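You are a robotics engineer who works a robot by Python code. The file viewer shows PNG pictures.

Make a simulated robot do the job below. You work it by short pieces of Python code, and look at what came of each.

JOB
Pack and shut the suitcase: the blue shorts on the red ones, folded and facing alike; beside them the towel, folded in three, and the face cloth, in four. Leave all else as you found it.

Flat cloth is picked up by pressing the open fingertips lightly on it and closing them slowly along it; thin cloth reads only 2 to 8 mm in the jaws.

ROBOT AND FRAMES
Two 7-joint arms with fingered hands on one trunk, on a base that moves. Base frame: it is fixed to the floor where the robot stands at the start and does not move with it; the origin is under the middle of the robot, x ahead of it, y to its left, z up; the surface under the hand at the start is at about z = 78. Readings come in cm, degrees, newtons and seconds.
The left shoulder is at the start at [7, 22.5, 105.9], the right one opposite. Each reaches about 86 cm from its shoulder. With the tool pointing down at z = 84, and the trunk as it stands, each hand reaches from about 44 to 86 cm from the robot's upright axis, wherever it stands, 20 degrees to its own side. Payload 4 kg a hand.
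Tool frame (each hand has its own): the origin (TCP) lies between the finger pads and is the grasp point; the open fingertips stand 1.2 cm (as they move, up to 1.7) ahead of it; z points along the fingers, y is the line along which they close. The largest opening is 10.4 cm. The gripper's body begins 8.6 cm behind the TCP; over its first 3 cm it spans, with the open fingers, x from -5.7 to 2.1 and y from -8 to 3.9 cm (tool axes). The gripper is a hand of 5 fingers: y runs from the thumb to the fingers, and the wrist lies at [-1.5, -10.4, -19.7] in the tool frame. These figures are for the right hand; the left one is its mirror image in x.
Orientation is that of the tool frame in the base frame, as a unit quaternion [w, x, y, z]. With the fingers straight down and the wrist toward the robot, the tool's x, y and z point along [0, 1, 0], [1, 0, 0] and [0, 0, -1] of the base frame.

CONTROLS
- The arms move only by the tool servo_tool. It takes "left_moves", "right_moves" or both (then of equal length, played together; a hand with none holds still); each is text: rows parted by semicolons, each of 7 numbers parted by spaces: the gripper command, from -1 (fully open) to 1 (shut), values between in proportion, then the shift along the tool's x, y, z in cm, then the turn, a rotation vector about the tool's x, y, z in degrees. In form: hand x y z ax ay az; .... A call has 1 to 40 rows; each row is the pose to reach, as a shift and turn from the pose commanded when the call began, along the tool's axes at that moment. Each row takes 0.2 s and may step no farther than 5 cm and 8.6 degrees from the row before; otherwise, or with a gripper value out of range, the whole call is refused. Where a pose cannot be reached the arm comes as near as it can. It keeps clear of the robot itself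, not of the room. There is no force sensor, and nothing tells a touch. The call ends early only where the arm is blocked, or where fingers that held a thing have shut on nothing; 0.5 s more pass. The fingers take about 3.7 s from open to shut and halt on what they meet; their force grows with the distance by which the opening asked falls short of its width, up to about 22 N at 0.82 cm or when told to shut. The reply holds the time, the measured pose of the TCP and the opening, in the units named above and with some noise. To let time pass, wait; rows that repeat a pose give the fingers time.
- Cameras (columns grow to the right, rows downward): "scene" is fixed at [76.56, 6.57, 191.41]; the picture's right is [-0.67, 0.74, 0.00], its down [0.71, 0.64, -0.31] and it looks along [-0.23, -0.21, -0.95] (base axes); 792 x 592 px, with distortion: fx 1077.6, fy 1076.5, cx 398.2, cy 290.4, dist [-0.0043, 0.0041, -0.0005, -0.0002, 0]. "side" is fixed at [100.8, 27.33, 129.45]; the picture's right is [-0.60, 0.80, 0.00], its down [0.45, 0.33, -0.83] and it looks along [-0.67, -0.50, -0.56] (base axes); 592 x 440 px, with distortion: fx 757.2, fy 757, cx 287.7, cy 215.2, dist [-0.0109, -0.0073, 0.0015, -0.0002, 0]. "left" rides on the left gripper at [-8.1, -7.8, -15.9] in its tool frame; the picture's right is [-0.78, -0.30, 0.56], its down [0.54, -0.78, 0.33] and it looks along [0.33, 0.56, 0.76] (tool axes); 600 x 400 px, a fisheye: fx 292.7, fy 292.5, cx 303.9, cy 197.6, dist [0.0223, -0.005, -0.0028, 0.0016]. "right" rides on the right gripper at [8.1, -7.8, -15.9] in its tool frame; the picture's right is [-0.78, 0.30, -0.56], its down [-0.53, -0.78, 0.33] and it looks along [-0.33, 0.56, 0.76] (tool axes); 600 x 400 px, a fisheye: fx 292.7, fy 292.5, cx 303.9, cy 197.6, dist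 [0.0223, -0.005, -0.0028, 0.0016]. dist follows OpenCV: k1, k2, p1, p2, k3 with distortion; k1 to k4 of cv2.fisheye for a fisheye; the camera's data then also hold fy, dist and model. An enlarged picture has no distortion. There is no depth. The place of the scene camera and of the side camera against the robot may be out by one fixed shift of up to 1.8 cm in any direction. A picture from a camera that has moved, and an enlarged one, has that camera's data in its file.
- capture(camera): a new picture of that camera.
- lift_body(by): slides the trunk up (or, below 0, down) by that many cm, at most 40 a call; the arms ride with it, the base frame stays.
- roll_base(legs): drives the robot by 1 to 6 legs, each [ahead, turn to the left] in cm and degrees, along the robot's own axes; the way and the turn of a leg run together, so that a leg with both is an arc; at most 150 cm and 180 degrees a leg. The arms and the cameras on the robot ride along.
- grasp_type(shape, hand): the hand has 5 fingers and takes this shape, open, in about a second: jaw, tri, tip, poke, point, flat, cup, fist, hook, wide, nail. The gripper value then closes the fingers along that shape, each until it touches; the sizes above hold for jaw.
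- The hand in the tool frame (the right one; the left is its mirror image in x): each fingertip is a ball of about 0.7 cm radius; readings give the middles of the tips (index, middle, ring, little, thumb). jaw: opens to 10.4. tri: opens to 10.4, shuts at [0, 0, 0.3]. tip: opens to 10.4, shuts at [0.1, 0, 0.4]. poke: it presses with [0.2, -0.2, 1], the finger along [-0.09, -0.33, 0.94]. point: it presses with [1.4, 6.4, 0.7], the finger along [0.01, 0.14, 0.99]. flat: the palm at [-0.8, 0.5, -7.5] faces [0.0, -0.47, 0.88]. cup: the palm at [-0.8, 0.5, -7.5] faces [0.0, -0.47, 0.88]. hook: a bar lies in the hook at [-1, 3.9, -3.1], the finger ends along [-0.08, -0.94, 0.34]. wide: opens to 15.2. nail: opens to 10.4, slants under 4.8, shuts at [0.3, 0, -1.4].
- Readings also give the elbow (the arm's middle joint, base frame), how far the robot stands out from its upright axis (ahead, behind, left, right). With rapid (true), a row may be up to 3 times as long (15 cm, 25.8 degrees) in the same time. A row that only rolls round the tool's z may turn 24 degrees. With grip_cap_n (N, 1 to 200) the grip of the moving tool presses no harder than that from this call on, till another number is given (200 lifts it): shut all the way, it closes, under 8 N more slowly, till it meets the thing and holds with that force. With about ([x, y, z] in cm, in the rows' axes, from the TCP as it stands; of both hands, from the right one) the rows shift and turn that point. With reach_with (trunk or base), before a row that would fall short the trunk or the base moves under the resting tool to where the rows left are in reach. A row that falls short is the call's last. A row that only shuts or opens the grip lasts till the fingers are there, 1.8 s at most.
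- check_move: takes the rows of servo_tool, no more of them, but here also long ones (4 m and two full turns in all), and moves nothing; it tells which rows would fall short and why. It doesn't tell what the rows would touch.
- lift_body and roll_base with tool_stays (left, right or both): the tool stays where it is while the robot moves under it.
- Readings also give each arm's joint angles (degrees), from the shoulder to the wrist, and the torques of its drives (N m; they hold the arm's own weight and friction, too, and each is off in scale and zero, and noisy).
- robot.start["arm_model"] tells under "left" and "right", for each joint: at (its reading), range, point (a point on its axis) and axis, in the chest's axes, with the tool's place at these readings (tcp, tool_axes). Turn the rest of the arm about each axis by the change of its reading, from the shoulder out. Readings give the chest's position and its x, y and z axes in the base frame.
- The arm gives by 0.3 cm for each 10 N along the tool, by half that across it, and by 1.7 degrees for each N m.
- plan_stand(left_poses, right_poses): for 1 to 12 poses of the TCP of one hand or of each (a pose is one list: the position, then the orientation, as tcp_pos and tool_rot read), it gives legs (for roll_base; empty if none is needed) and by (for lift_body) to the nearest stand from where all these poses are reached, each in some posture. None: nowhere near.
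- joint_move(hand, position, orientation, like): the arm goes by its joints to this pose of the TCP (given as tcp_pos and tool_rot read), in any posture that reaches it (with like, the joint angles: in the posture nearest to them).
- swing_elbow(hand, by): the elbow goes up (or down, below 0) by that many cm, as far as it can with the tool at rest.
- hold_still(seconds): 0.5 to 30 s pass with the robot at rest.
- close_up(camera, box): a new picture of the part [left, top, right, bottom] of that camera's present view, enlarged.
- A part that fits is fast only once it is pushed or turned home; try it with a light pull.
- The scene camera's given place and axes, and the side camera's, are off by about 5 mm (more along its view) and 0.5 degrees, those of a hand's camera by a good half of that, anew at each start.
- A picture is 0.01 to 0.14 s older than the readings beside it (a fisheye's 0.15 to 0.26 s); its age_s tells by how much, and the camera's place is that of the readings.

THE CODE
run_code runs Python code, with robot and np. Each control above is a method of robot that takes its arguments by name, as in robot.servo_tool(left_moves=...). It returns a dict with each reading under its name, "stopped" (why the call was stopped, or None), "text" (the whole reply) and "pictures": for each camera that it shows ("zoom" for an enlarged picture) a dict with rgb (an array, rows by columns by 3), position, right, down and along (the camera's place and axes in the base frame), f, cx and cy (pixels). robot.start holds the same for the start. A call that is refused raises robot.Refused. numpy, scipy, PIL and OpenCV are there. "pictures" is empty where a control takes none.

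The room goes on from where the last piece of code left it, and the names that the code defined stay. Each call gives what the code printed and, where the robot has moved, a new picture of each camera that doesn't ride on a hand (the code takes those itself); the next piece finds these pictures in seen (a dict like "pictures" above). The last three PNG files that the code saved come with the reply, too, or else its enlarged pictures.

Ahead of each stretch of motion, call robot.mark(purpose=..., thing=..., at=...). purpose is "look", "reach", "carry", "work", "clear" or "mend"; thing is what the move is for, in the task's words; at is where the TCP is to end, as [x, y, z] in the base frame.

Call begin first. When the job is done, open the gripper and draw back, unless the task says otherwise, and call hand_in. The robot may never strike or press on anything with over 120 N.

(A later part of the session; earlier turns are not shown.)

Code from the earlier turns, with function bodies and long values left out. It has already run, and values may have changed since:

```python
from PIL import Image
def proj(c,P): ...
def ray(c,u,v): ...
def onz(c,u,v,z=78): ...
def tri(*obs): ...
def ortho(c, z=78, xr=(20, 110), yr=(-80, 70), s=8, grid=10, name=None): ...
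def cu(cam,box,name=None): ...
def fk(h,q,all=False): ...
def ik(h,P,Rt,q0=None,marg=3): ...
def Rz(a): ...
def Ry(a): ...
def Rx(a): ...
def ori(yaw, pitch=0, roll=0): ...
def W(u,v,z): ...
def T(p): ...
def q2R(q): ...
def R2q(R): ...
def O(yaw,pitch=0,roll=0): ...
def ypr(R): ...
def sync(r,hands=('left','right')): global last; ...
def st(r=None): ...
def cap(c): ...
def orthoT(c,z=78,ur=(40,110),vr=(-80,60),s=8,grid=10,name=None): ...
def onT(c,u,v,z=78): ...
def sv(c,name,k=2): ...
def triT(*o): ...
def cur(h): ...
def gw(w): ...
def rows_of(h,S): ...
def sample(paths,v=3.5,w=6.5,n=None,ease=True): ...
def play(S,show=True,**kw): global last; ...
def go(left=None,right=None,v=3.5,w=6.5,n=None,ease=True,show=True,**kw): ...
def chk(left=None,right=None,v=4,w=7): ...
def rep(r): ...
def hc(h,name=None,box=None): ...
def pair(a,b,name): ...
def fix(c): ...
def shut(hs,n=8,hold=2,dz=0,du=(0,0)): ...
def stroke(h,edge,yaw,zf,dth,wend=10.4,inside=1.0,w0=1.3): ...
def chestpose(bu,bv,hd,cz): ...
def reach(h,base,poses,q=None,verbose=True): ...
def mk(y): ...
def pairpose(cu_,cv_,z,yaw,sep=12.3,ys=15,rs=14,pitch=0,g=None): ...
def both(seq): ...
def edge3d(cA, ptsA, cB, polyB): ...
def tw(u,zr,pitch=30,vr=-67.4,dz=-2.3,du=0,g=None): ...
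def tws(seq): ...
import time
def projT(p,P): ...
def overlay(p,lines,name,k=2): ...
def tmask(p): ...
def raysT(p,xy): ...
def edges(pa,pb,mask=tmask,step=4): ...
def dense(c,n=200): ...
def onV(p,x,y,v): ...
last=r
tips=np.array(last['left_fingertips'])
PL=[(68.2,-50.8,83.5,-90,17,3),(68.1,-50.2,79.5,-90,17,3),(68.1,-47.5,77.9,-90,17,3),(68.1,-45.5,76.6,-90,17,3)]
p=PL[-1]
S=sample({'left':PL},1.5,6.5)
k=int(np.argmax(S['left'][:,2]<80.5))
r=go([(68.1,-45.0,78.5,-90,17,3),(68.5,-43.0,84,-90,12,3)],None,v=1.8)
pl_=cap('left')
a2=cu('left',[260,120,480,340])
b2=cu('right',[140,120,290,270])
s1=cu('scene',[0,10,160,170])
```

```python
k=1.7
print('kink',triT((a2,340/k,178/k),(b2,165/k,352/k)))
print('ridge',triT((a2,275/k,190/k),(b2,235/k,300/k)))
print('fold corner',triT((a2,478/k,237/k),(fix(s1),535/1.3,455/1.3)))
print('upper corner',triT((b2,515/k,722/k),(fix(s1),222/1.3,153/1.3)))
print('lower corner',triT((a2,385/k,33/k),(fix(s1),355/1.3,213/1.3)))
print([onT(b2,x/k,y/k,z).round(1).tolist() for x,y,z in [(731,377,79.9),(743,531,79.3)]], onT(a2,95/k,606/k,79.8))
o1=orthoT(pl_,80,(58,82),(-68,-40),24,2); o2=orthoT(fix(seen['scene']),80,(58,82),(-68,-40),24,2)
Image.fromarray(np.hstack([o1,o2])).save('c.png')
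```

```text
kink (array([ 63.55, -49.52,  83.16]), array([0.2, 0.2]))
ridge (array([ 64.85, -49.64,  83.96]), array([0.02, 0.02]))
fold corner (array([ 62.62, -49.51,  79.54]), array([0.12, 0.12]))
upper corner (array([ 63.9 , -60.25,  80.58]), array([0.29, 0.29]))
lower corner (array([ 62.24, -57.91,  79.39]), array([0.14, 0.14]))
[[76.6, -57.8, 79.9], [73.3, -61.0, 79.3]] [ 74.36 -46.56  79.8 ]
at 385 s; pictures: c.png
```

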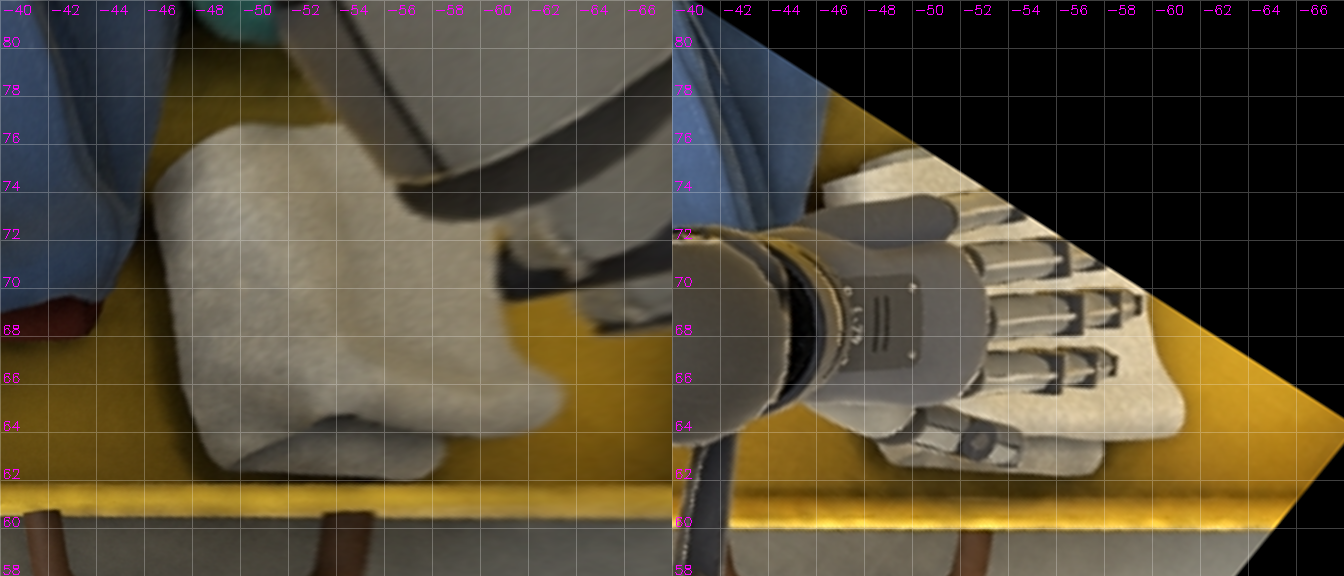

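```python
ti=np.array([-1.12,9.5,-2.19])
def byidx(u,v,zb,yaw,pitch,roll):
    p=T(W(u,v,zb+0.7)-O(yaw,pitch,roll)@ti); return (p[0],p[1],p[2],yaw,pitch,roll)
o=(-104,11,1)
PL=[byidx(64.9,-52.6,85.2,*o),byidx(64.7,-52.2,83.0,*o),byidx(64.7,-49.8,81.7,*o),byidx(64.7,-48.2,80.2,*o),byidx(64.7,-48.0,79.4,*o)]
tips=np.array([[-1.12,9.5,-2.19],[1.03,10.64,-1.89],[3.26,9.71,-2.42],[5.43,7.44,-3.63],[-4.05,5.72,-4.75],[0.8,0.5,-7.5],[1.5,-10.4,-19.7],[-8.1,-7.8,-15.9]])
for p in (PL[0],PL[-1]): print(np.round(p,1),[ (T(W(*p[:3])+O(*p[3:6])@t)).round(1).tolist() for t in tips])
c=chk(PL,None,v=1.5)
if 'every row' in c['text']:
    robot.mark(purpose='work',thing='face cloth',at=W(*PL[-1][:3]).round(1).tolist())
    r=go(PL,None,v=0.9)
    print(r['left_fingertips'])
    a2=cu('left',[220,60,440,280]); sv(a2,'a.png',1.5); b2=cu('right',[140,120,290,270]); sv(b2,'b.png',1.7)
    s1=cu('scene',[0,10,160,170]); sv(s1,'c.png',1.3)
```

```text
[  68.2  -44.2   82.  -104.    11.     1. ] [[64.9, -52.6, 85.9], [66.7, -54.3, 85.9], [69.1, -53.8, 86.2], [71.8, -51.9, 87.0], [63.0, -47.8, 87.6], [69.1, -43.5, 89.4], [72.7, -31.0, 99.3], [62.6, -31.9, 95.9]]
[  68.   -39.6   76.2 -104.    11.     1. ] [[64.7, -48.0, 80.1], [66.5, -49.7, 80.1], [68.9, -49.2, 80.4], [71.6, -47.3, 81.2], [62.8, -43.2, 81.8], [68.9, -38.9, 83.6], [72.5, -26.4, 93.5], [62.4, -27.3, 90.1]]
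10 rows: every row is in reach
left fingertips at the last pose, as now bent (base frame): [[56.6, -57.2, 80.3], [58.3, -59.1, 80.0], [60.6, -59.2, 80.4], [63.6, -57.7, 81.1], [55.6, -52.2, 81.7]]
t 388.8 stopped None | base [ 26.8 -20.2] hd -22.4 chest z 119.71
  left [ 67.98 -39.77  76.43] [-103.9   11.9    1.2] w 0.0 err [-0.   -0.13  0.27] q [45.5, 30.5, -76.5, 92.9, 76.6, -36.9, -35.0] elb [67.  4. 99.]
  right [ 54.42 -65.3  103.04] [13.4  8.  -0.1] w 4.06 err [ 0.   -0.02 -0.01] q [35.1, 98.7, -36.4, 128.4, 97.9, -39.9, -4.2] elb [ 11. -74. 124.]
[[-1.12, 9.69, -2.57], [1.12, 10.77, -2.17], [3.3, 9.86, -2.48], [5.43, 7.44, -3.63], [-4.05, 5.72, -4.75]]
at 389 s; pictures: scene, side, a.png, b.png, c.png
```

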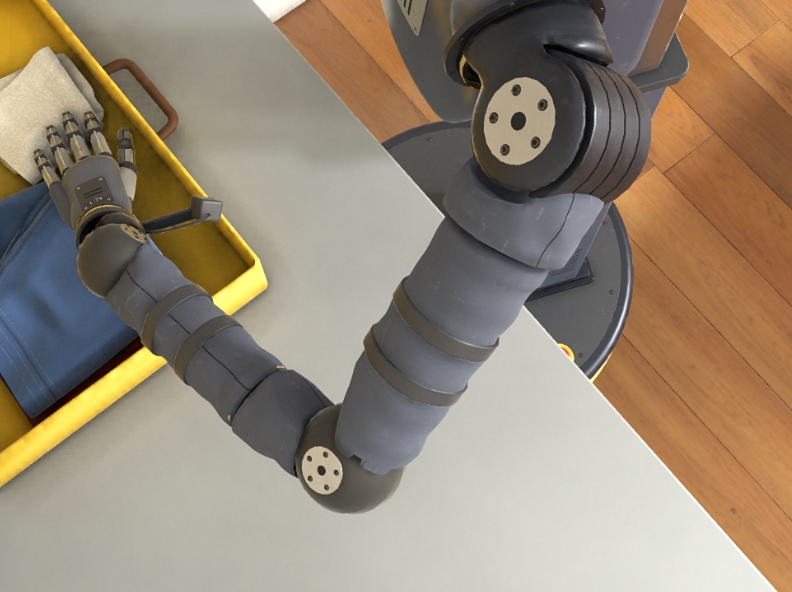

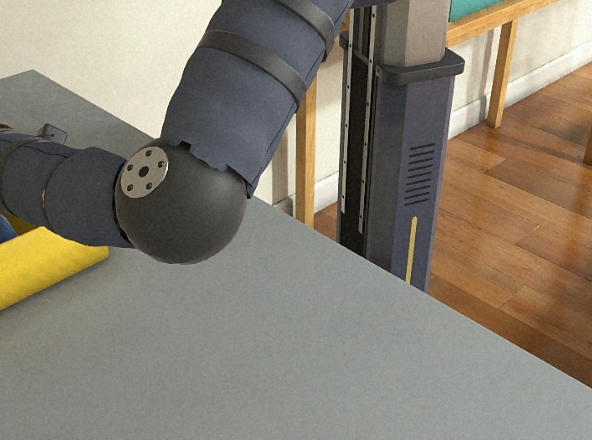

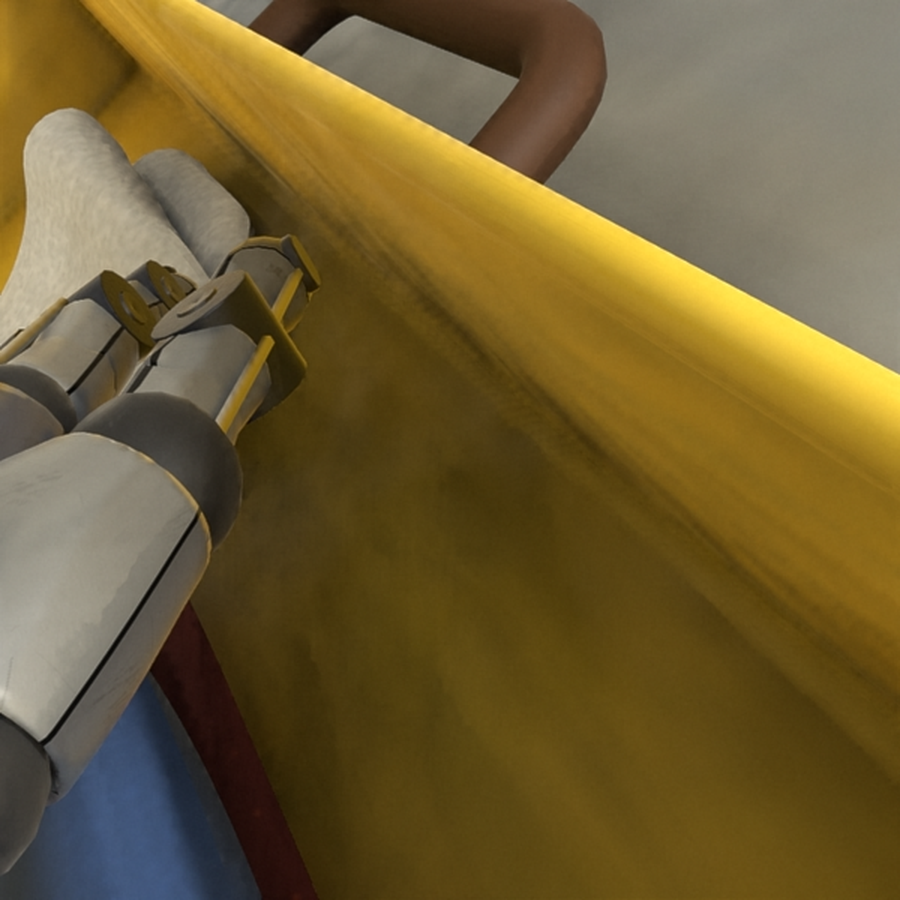

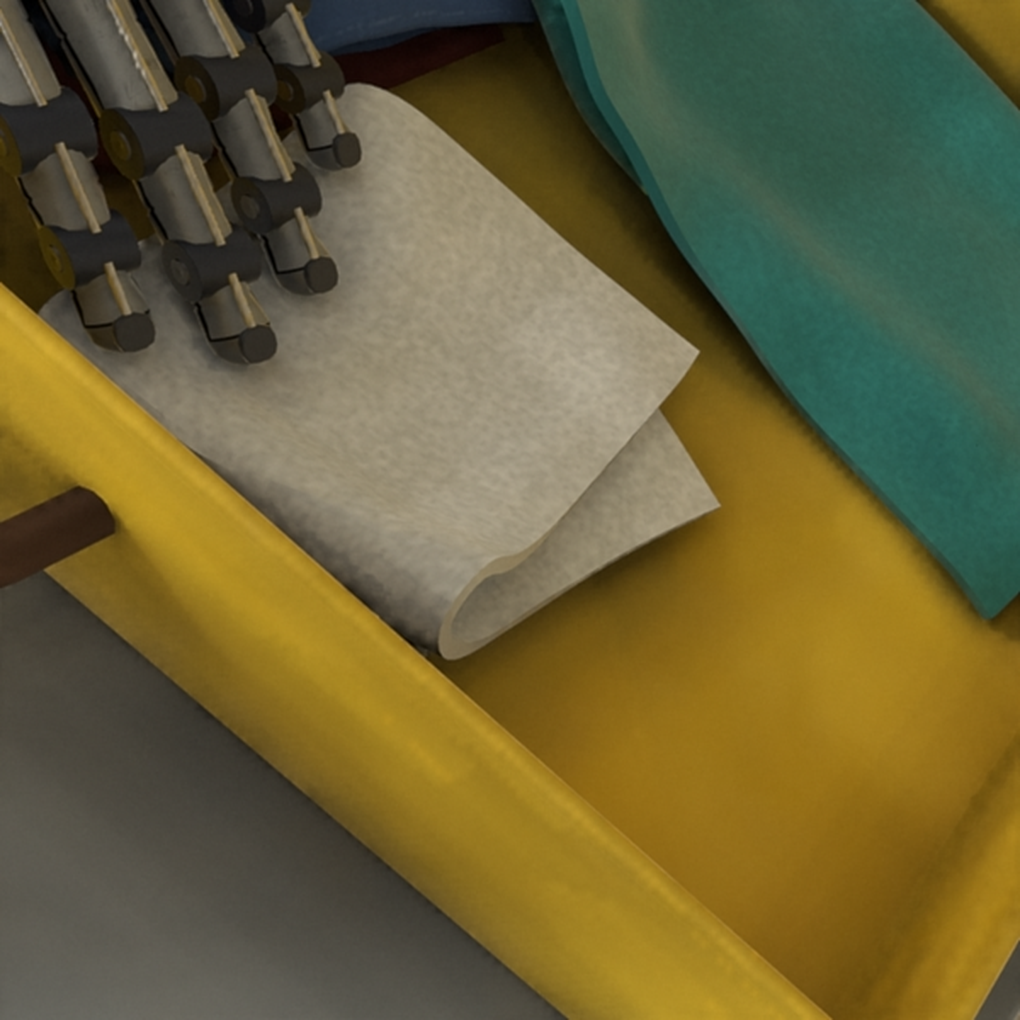

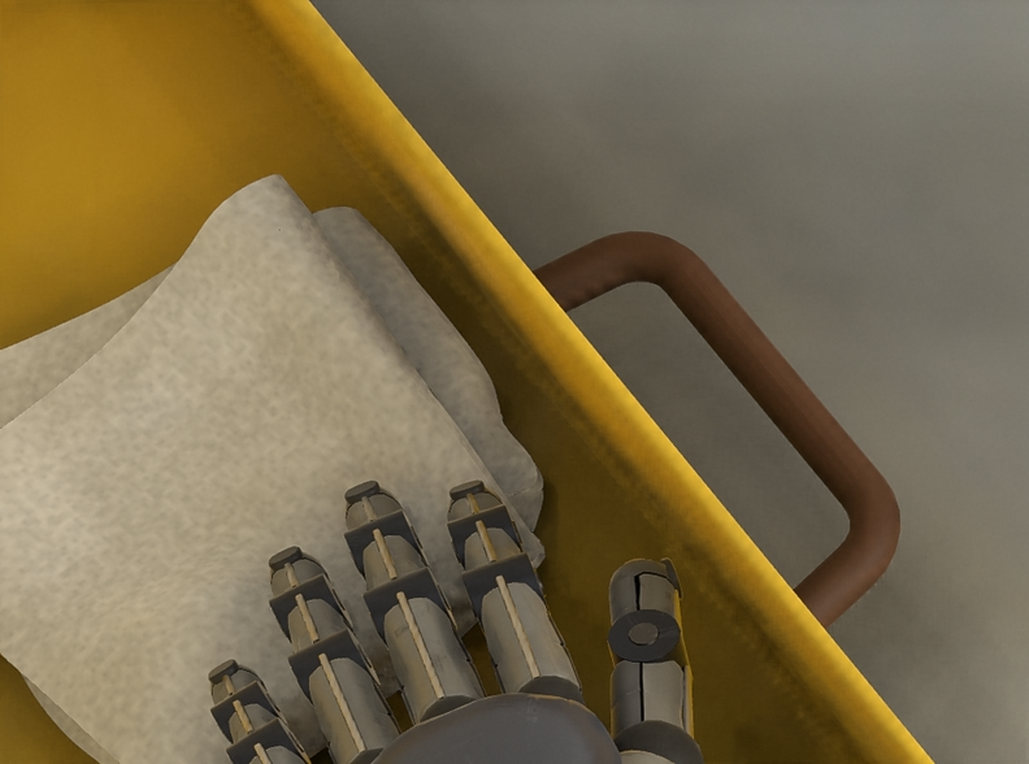

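```python
robot.mark(purpose='clear',thing='face cloth',at=W(69,-42,88).round(1).tolist())
c0=cur('left')
r=go([(c0[0],c0[1]-0.3,c0[2]+3,-104,11,1),(69.5,-43,89,-95,8,0)],None,v=2.2)
time.sleep(1.0)
pl_=cap('left'); a2=cu('left',[280,120,500,340]); sv(a2,'a.png',1.7); b2=cu('right',[140,120,290,270]); sv(b2,'b.png',1.7)
s1=cu('scene',[0,10,160,170]); sv(s1,'c.png',1.3)
```

```text
t 391.6 stopped None | base [ 26.8 -20.2] hd -22.4 chest z 119.68
  left [ 69.49 -43.03  88.97] [-95.1   8.1   0.1] w 9.6 err [-0.01 -0.03 -0.03] q [58.0, 27.7, -72.5, 102.4, 66.3, -51.9, -5.1] elb [ 71.   1. 104.]
  right [ 54.42 -65.28 103.04] [13.4  8.  -0. ] w 4.06 err [ 0.    0.   -0.01] q [35.1, 98.8, -36.4, 128.4, 98.0, -39.8, -4.3] elb [ 11. -73. 124.]
at 392 s; pictures: scene, side, a.png, b.png, c.png
```

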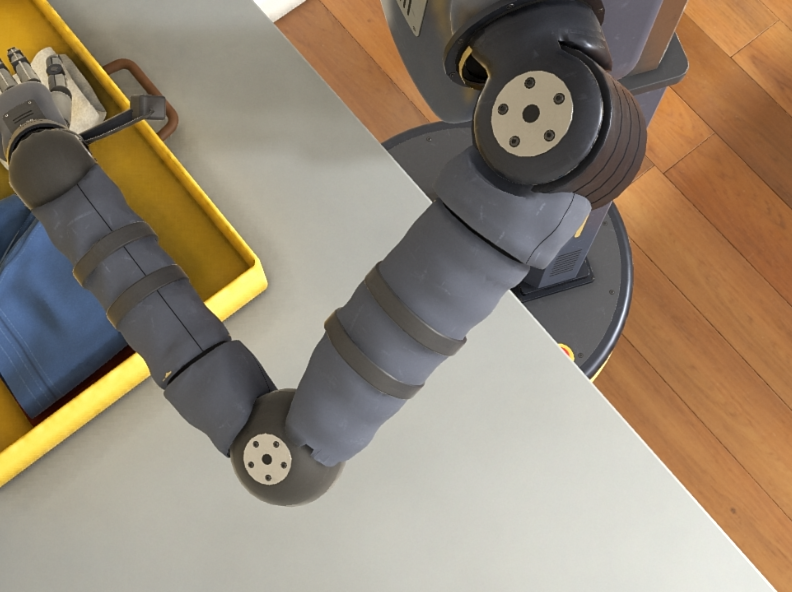

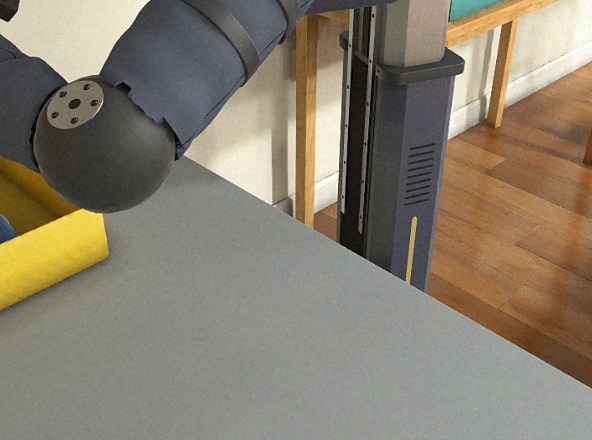

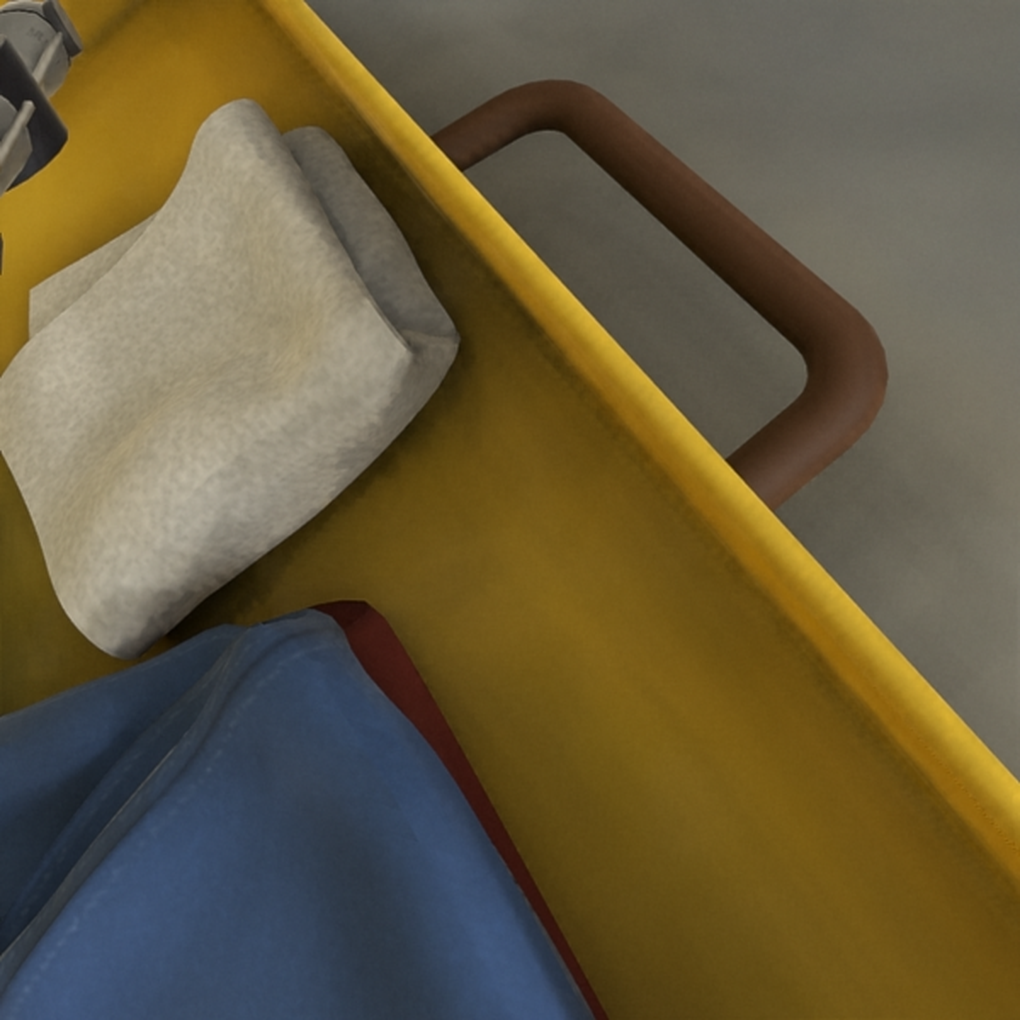

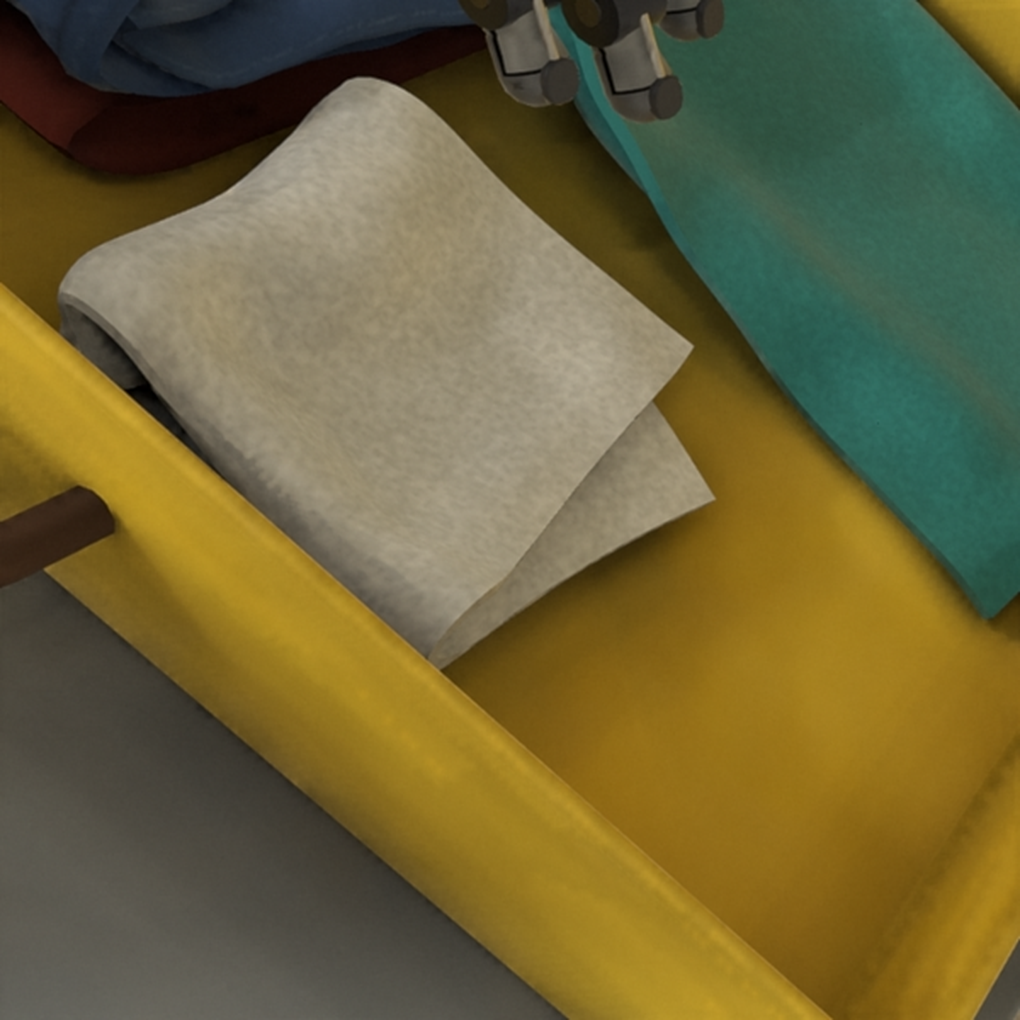

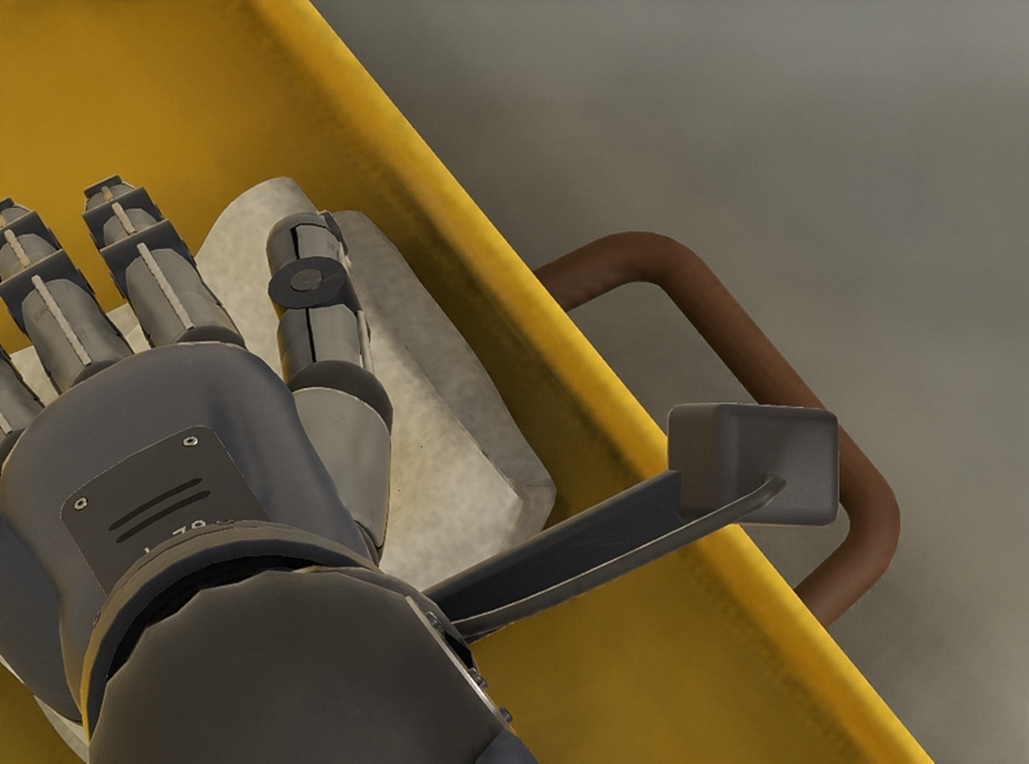

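```python
k=1.7
print('kink',triT((a2,410/k,352/k),(b2,62/k,292/k)),triT((fix(s1),520/1.3,497/1.3),(b2,62/k,292/k)))
print('far end',triT((a2,75/k,620/k),(b2,372/k,78/k)))
print('corners',[onT(b2,x/k,y/k,z).round(1).tolist() for x,y,z in [(693,346,80),(715,498,79.6),(437,662,80.3)]], onT(a2,125/k,658/k,79.8).round(1), onT(a2,460/k,340/k,79.5).round(1), onT(a2,320/k,128/k,79.4).round(1))
pr_=cap('right'); sv(pr_,'a.png'); b3=cu('right',[60,0,340,280]); sv(b3,'b.png',2)
```

```text
kink (array([ 63.52, -47.12,  82.26]), array([0.23, 0.23])) (array([ 63.67, -47.07,  81.98]), array([0.24, 0.24]))
far end (array([ 74.05, -46.36,  82.19]), array([0.39, 0.39]))
corners [[76.4, -56.4, 80.0], [73.2, -59.8, 79.6], [63.6, -57.8, 80.3]] [ 74.7 -46.3  79.8] [ 62.7 -48.6  79.5] [ 62.1 -58.2  79.4]
at 392 s; pictures: a.png, b.png
```

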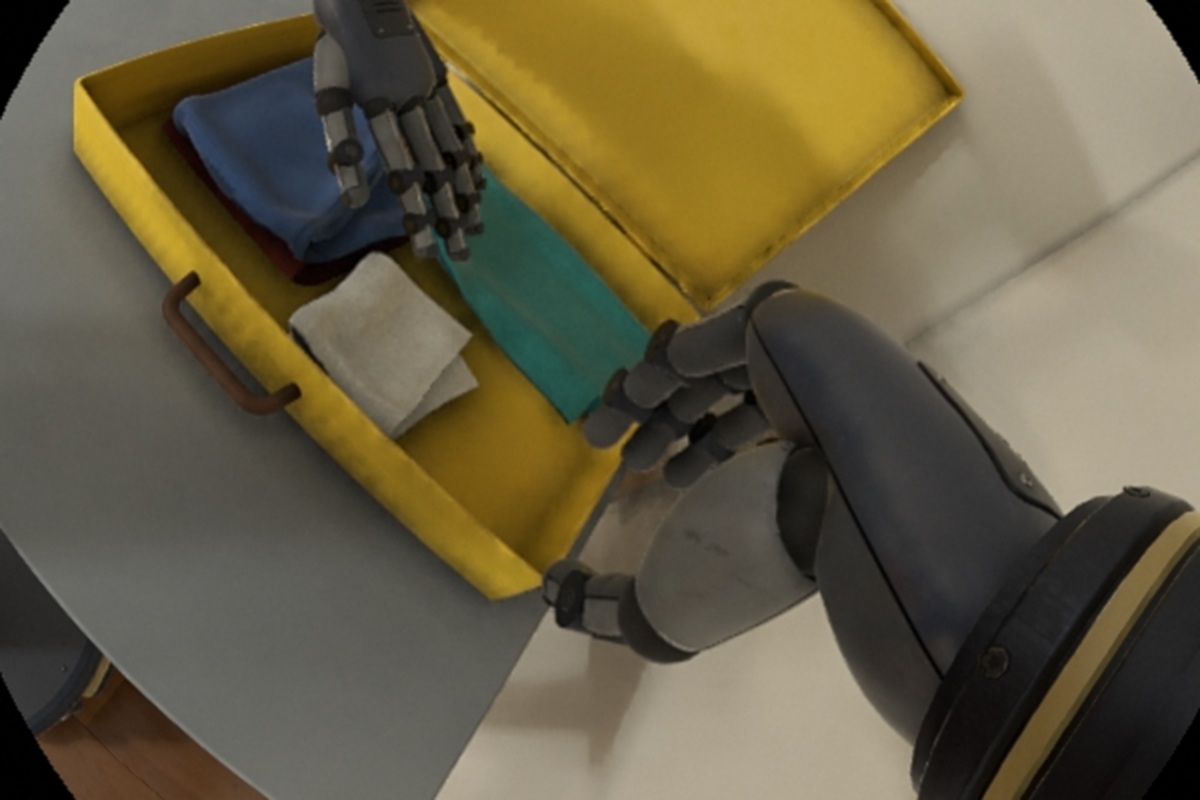

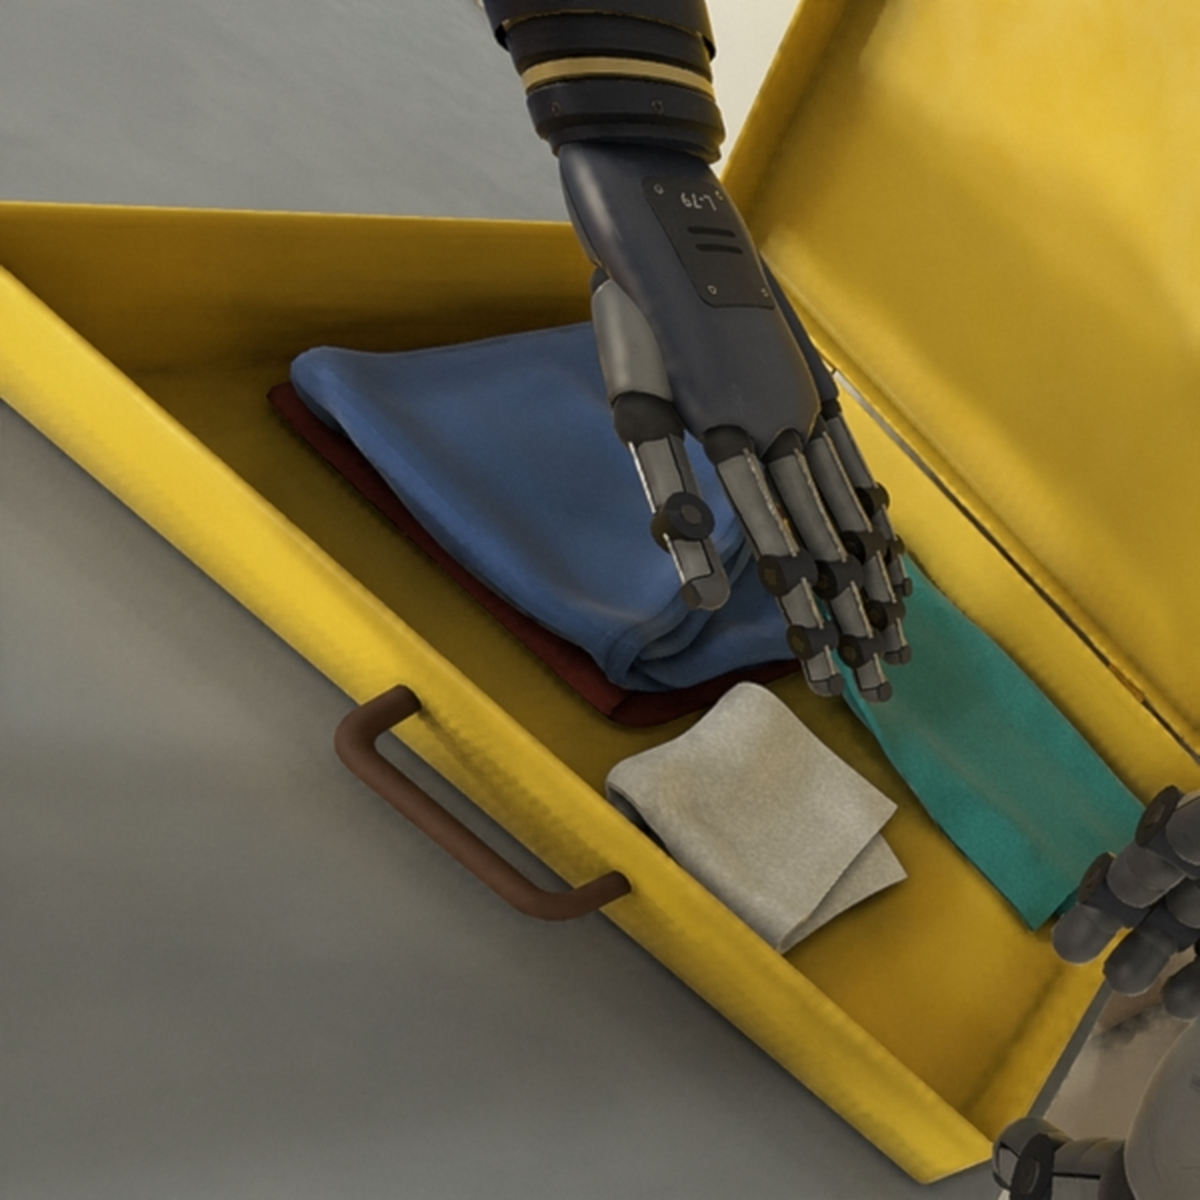

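```python
o=(-58,9,0)
PL=[byidx(83.0,-44.5,89.5,*o)]
for p in (PL[0],byidx(82.2,-42.3,80.3,*o)): print(np.round(p,1),[ (T(W(*p[:3])+O(*p[3:6])@t)).round(1).tolist() for t in tips])
c=chk(PL+[byidx(82.2,-42.3,80.3,*o)],None,v=2.5)
if 'every row' in c['text']:
    robot.mark(purpose='reach',thing='towel',at=W(*byidx(82.2,-42.3,80.3,*o)[:3]).round(1).tolist())
    r=go(PL,None,v=3)
    pl_=cap('left'); sv(pl_,'a.png'); a2=cu('left',[270,130,420,280]); sv(a2,'b.png',1.7); b2=cu('right',[180,50,260,130]); sv(b2,'c.png',1.7)
```

```text
[ 79.2 -36.2  86.6 -58.    9.    0. ] [[83.0, -44.5, 90.2], [85.4, -44.4, 90.1], [86.8, -42.3, 90.5], [87.4, -39.1, 91.3], [78.3, -42.5, 92.1], [79.5, -35.2, 94.0], [73.4, -24.1, 104.4], [66.9, -31.9, 101.0]]
[ 78.4 -34.   77.4 -58.    9.    0. ] [[82.2, -42.3, 81.0], [84.6, -42.2, 80.9], [86.0, -40.1, 81.3], [86.6, -36.9, 82.1], [77.5, -40.3, 82.9], [78.7, -33.0, 84.8], [72.6, -21.9, 95.2], [66.1, -29.7, 91.8]]
13 rows: every row is in reach
left fingertips at the last pose, as now bent (base frame): [[74.9, -54.3, 81.3], [77.2, -54.5, 80.8], [78.9, -52.7, 81.2], [80.0, -49.6, 82.0], [70.5, -51.6, 82.8]]
t 393.5 stopped None | base [ 26.8 -20.2] hd -22.4 chest z 119.68
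  left [ 79.13 -36.25  86.42] [-57.7   8.9  -0.4] w 9.6 err [-0.03 -0.01 -0.13] q [47.6, 35.6, -64.3, 106.5, 35.5, -56.1, 31.3] elb [ 68.   6. 102.]
  right [ 54.42 -65.26 103.04] [13.4  8.  -0. ] w 4.06 err [-0.    0.02 -0.01] q [35.1, 98.8, -36.5, 128.4, 98.0, -39.8, -4.3] elb [ 11. -73. 124.]
at 394 s; pictures: scene, side, a.png, b.png, c.png
```

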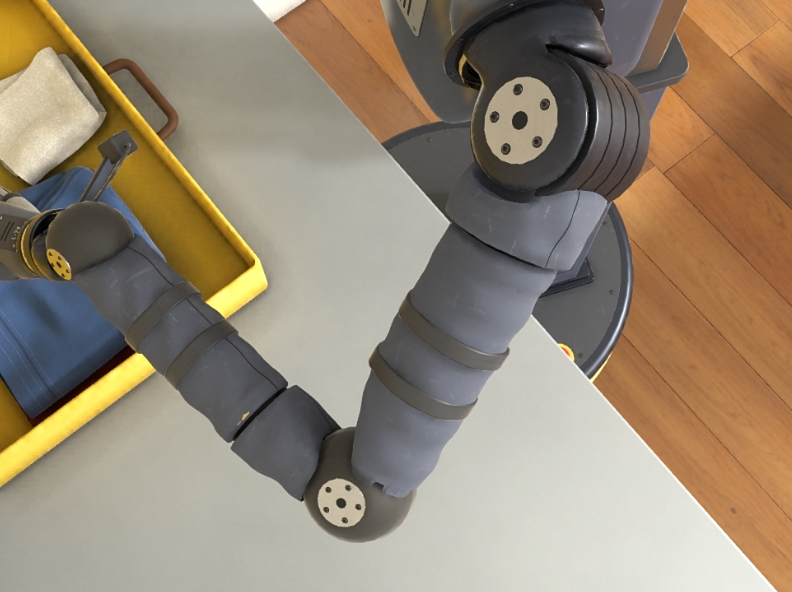

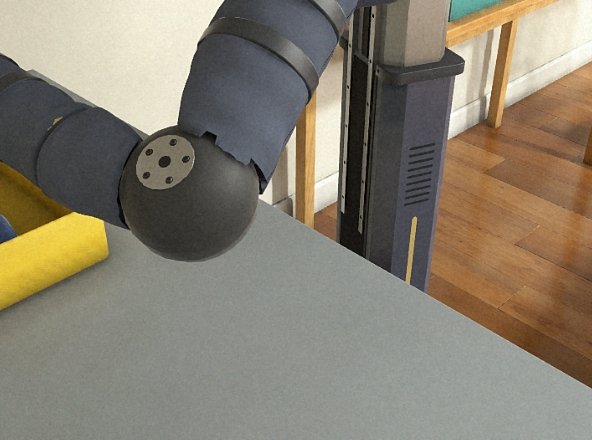

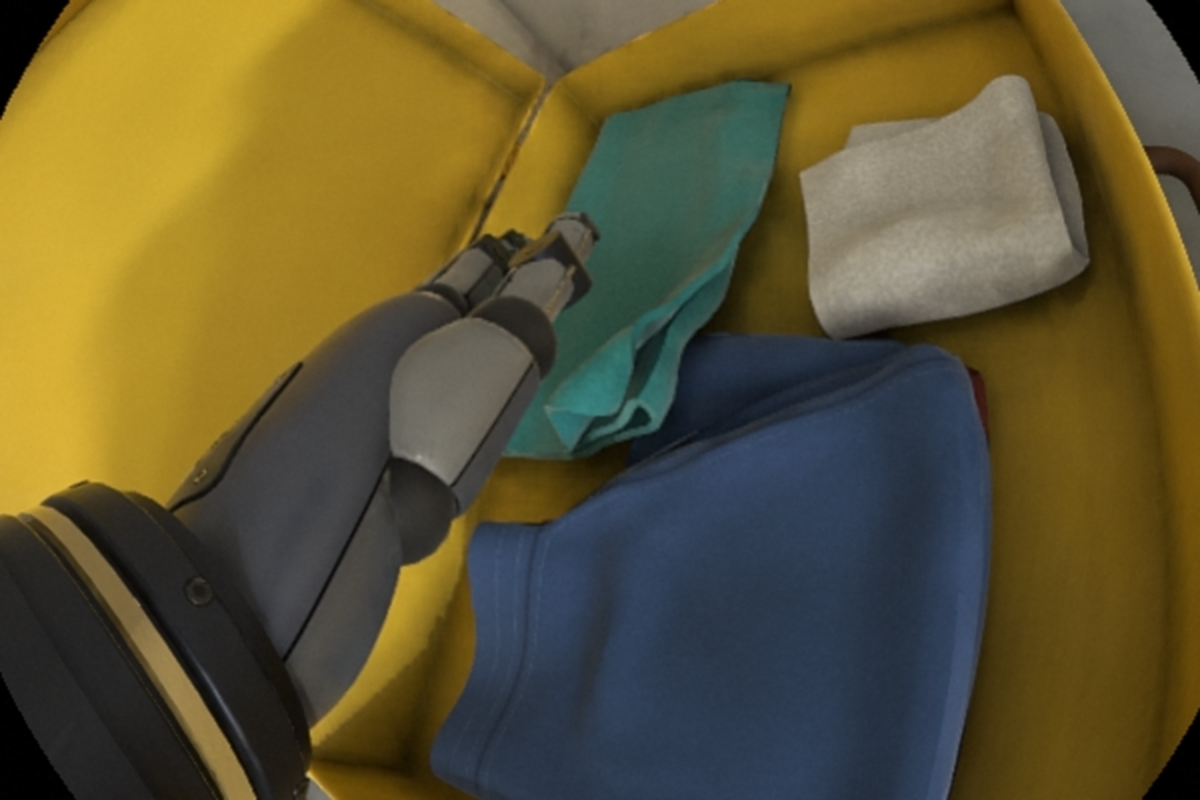

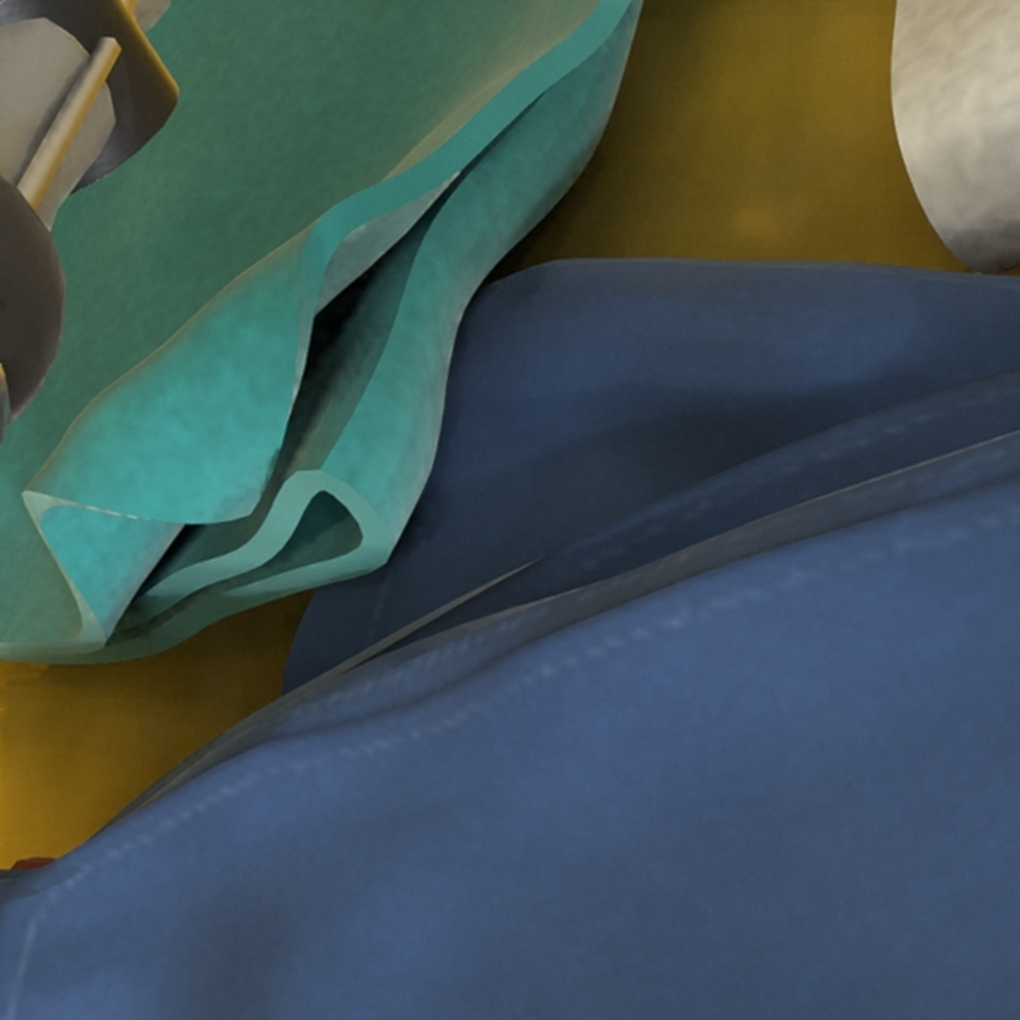

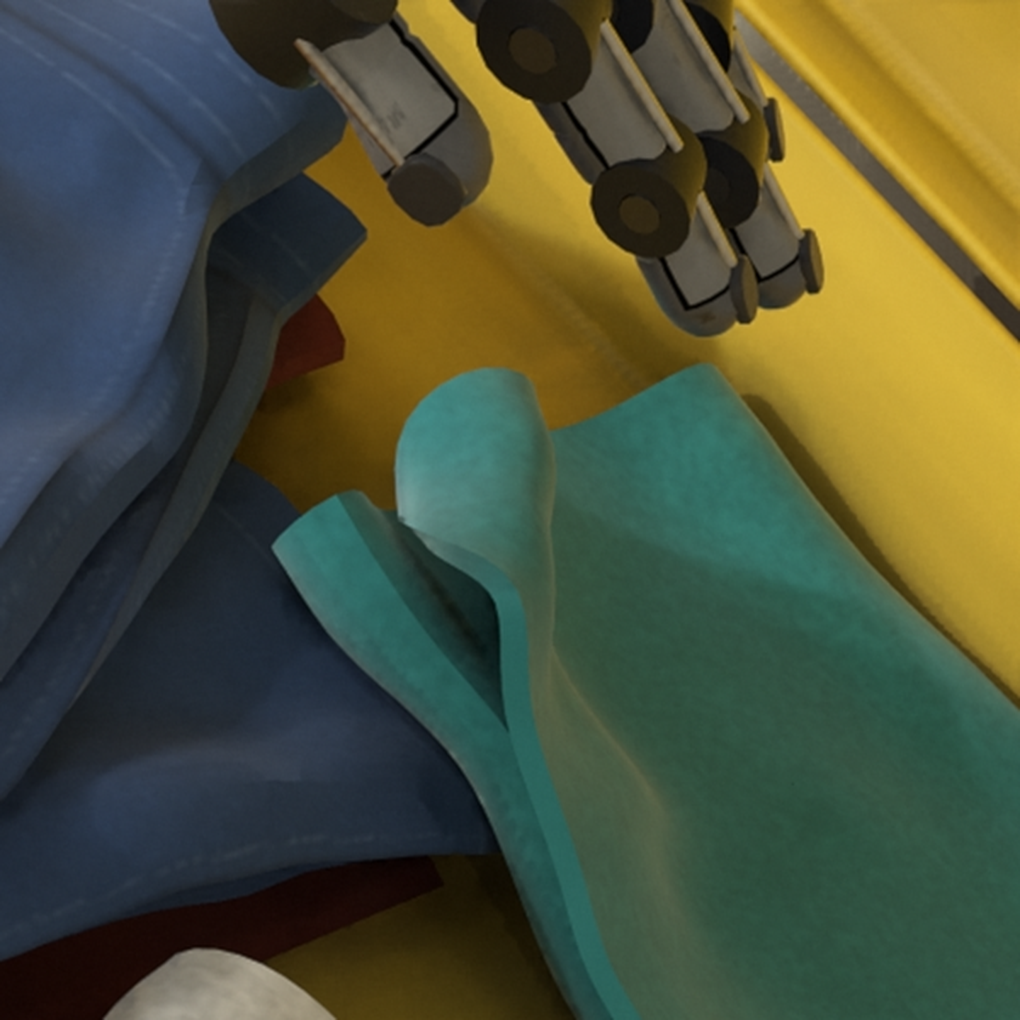

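```python
k=1.7
print('crest left',triT((a2,25/k,493/k),(b2,515/k,372/k)))
print('tip',triT((a2,252/k,515/k),(b2,400/k,520/k)))
print('crest top edge',triT((a2,330/k,210/k),(b2,508/k,588/k)))
print('near fold ridge',triT((a2,315/k,470/k),(b2,340/k,492/k)))
print('near fold nose',triT((a2,387/k,565/k),(b2,272/k,546/k)))
print('wall foot',onT(a2,100/k,640/k,79.8))
```

```text
crest left (array([ 86.07, -41.13,  84.38]), array([0.21, 0.21]))
tip (array([ 83.56, -41.63,  82.3 ]), array([0.2, 0.2]))
crest top edge (array([ 81.1 , -44.71,  85.04]), array([0.2, 0.2]))
near fold ridge (array([ 81.43, -41.52,  83.68]), array([0.19, 0.19]))
near fold nose (array([ 81.31, -40.95,  81.86]), array([0.19, 0.19]))
wall foot [ 88.73 -40.82  79.8 ]
at 394 s; pictures: none, as the robot has not moved
```

```python
o=(-52,9,-4)
PL=[byidx(85.2,-44.6,86.0,*o),byidx(85.0,-44.4,84.3,*o),byidx(83.0,-43.2,83.0,*o),byidx(82.0,-42.8,81.0,*o)]
for p in (PL[1],PL[-1]): print(np.round(p,1),[ (T(W(*p[:3])+O(*p[3:6])@t)).round(1).tolist() for t in tips])
c=chk(PL,None,v=1.5)
if 'every row' in c['text']:
    robot.mark(purpose='work',thing='towel',at=W(*PL[-1][:3]).round(1).tolist())
    r=go(PL,None,v=1.0); print(r['left_fingertips'])
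    b2=cu('right',[180,50,260,130]); sv(b2,'c.png',1.3)
    robot.mark(purpose='clear',thing='towel',at=W(78,-34,90).round(1).tolist())
    c0=cur('left')
    r=go([(c0[0],c0[1],c0[2]+3),(78.5,-34,89,-50,12,0)],None,v=2.5)
    time.sleep(0.6)
    pl_=cap('left'); a2=cu('left',[270,130,420,280]); sv(a2,'a.png',1.5); b2=cu('right',[180,50,260,130]); sv(b2,'b.png',1.5)
```

```text
[ 80.2 -36.7  81.3 -52.    9.   -4. ] [[85.0, -44.4, 85.0], [87.4, -44.0, 84.7], [88.6, -41.9, 85.0], [88.9, -38.6, 85.6], [80.3, -42.8, 87.1], [80.8, -35.4, 88.7], [74.3, -24.4, 99.0], [68.4, -32.9, 96.3]]
[ 77.2 -35.1  78.  -52.    9.   -4. ] [[82.0, -42.8, 81.7], [84.4, -42.4, 81.4], [85.6, -40.3, 81.7], [85.9, -37.0, 82.3], [77.3, -41.2, 83.8], [77.8, -33.8, 85.4], [71.3, -22.8, 95.7], [65.4, -31.3, 93.0]]
8 rows: every row is in reach
left fingertips at the last pose, as now bent (base frame): [[74.6, -54.7, 82.0], [76.9, -54.7, 81.4], [78.5, -52.7, 81.6], [79.4, -49.6, 82.3], [70.1, -52.4, 83.7]]
t 396.8 stopped None | base [ 26.8 -20.2] hd -22.4 chest z 119.76
  left [ 77.23 -35.1   77.99] [-52.1   9.4  -4. ] w 0.0 err [ 0.03 -0.01  0.01] q [36.3, 34.9, -64.7, 102.1, 23.6, -47.3, 38.6] elb [65.  8. 98.]
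  right [ 54.41 -65.26 103.04] [13.4  8.  -0.1] w 4.06 err [-0.01  0.02 -0.01] q [35.1, 98.8, -36.6, 128.4, 97.9, -39.7, -4.3] elb [ 11. -73. 124.]
[[-1.2, 9.86, -2.7], [1.0, 10.68, -2.08], [3.3, 9.63, -2.44], [5.43, 7.44, -3.63], [-4.05, 5.72, -4.75]]
t 399.2 stopped None | base [ 26.8 -20.2] hd -22.4 chest z 119.66
  left [ 78.47 -34.01  88.95] [-50.2  11.9  -0.2] w 0.0 err [-0.03 -0.01 -0.05] q [44.3, 38.6, -60.9, 115.4, 27.2, -62.2, 41.3] elb [ 67.   8. 101.]
  right [ 54.42 -65.27 103.04] [13.4  8.  -0. ] w 4.06 err [-0.    0.01 -0.01] q [35.2, 98.8, -36.4, 128.4, 98.1, -39.9, -4.3] elb [ 11. -73. 124.]
at 399 s; pictures: scene, side, c.png, a.png, b.png
```

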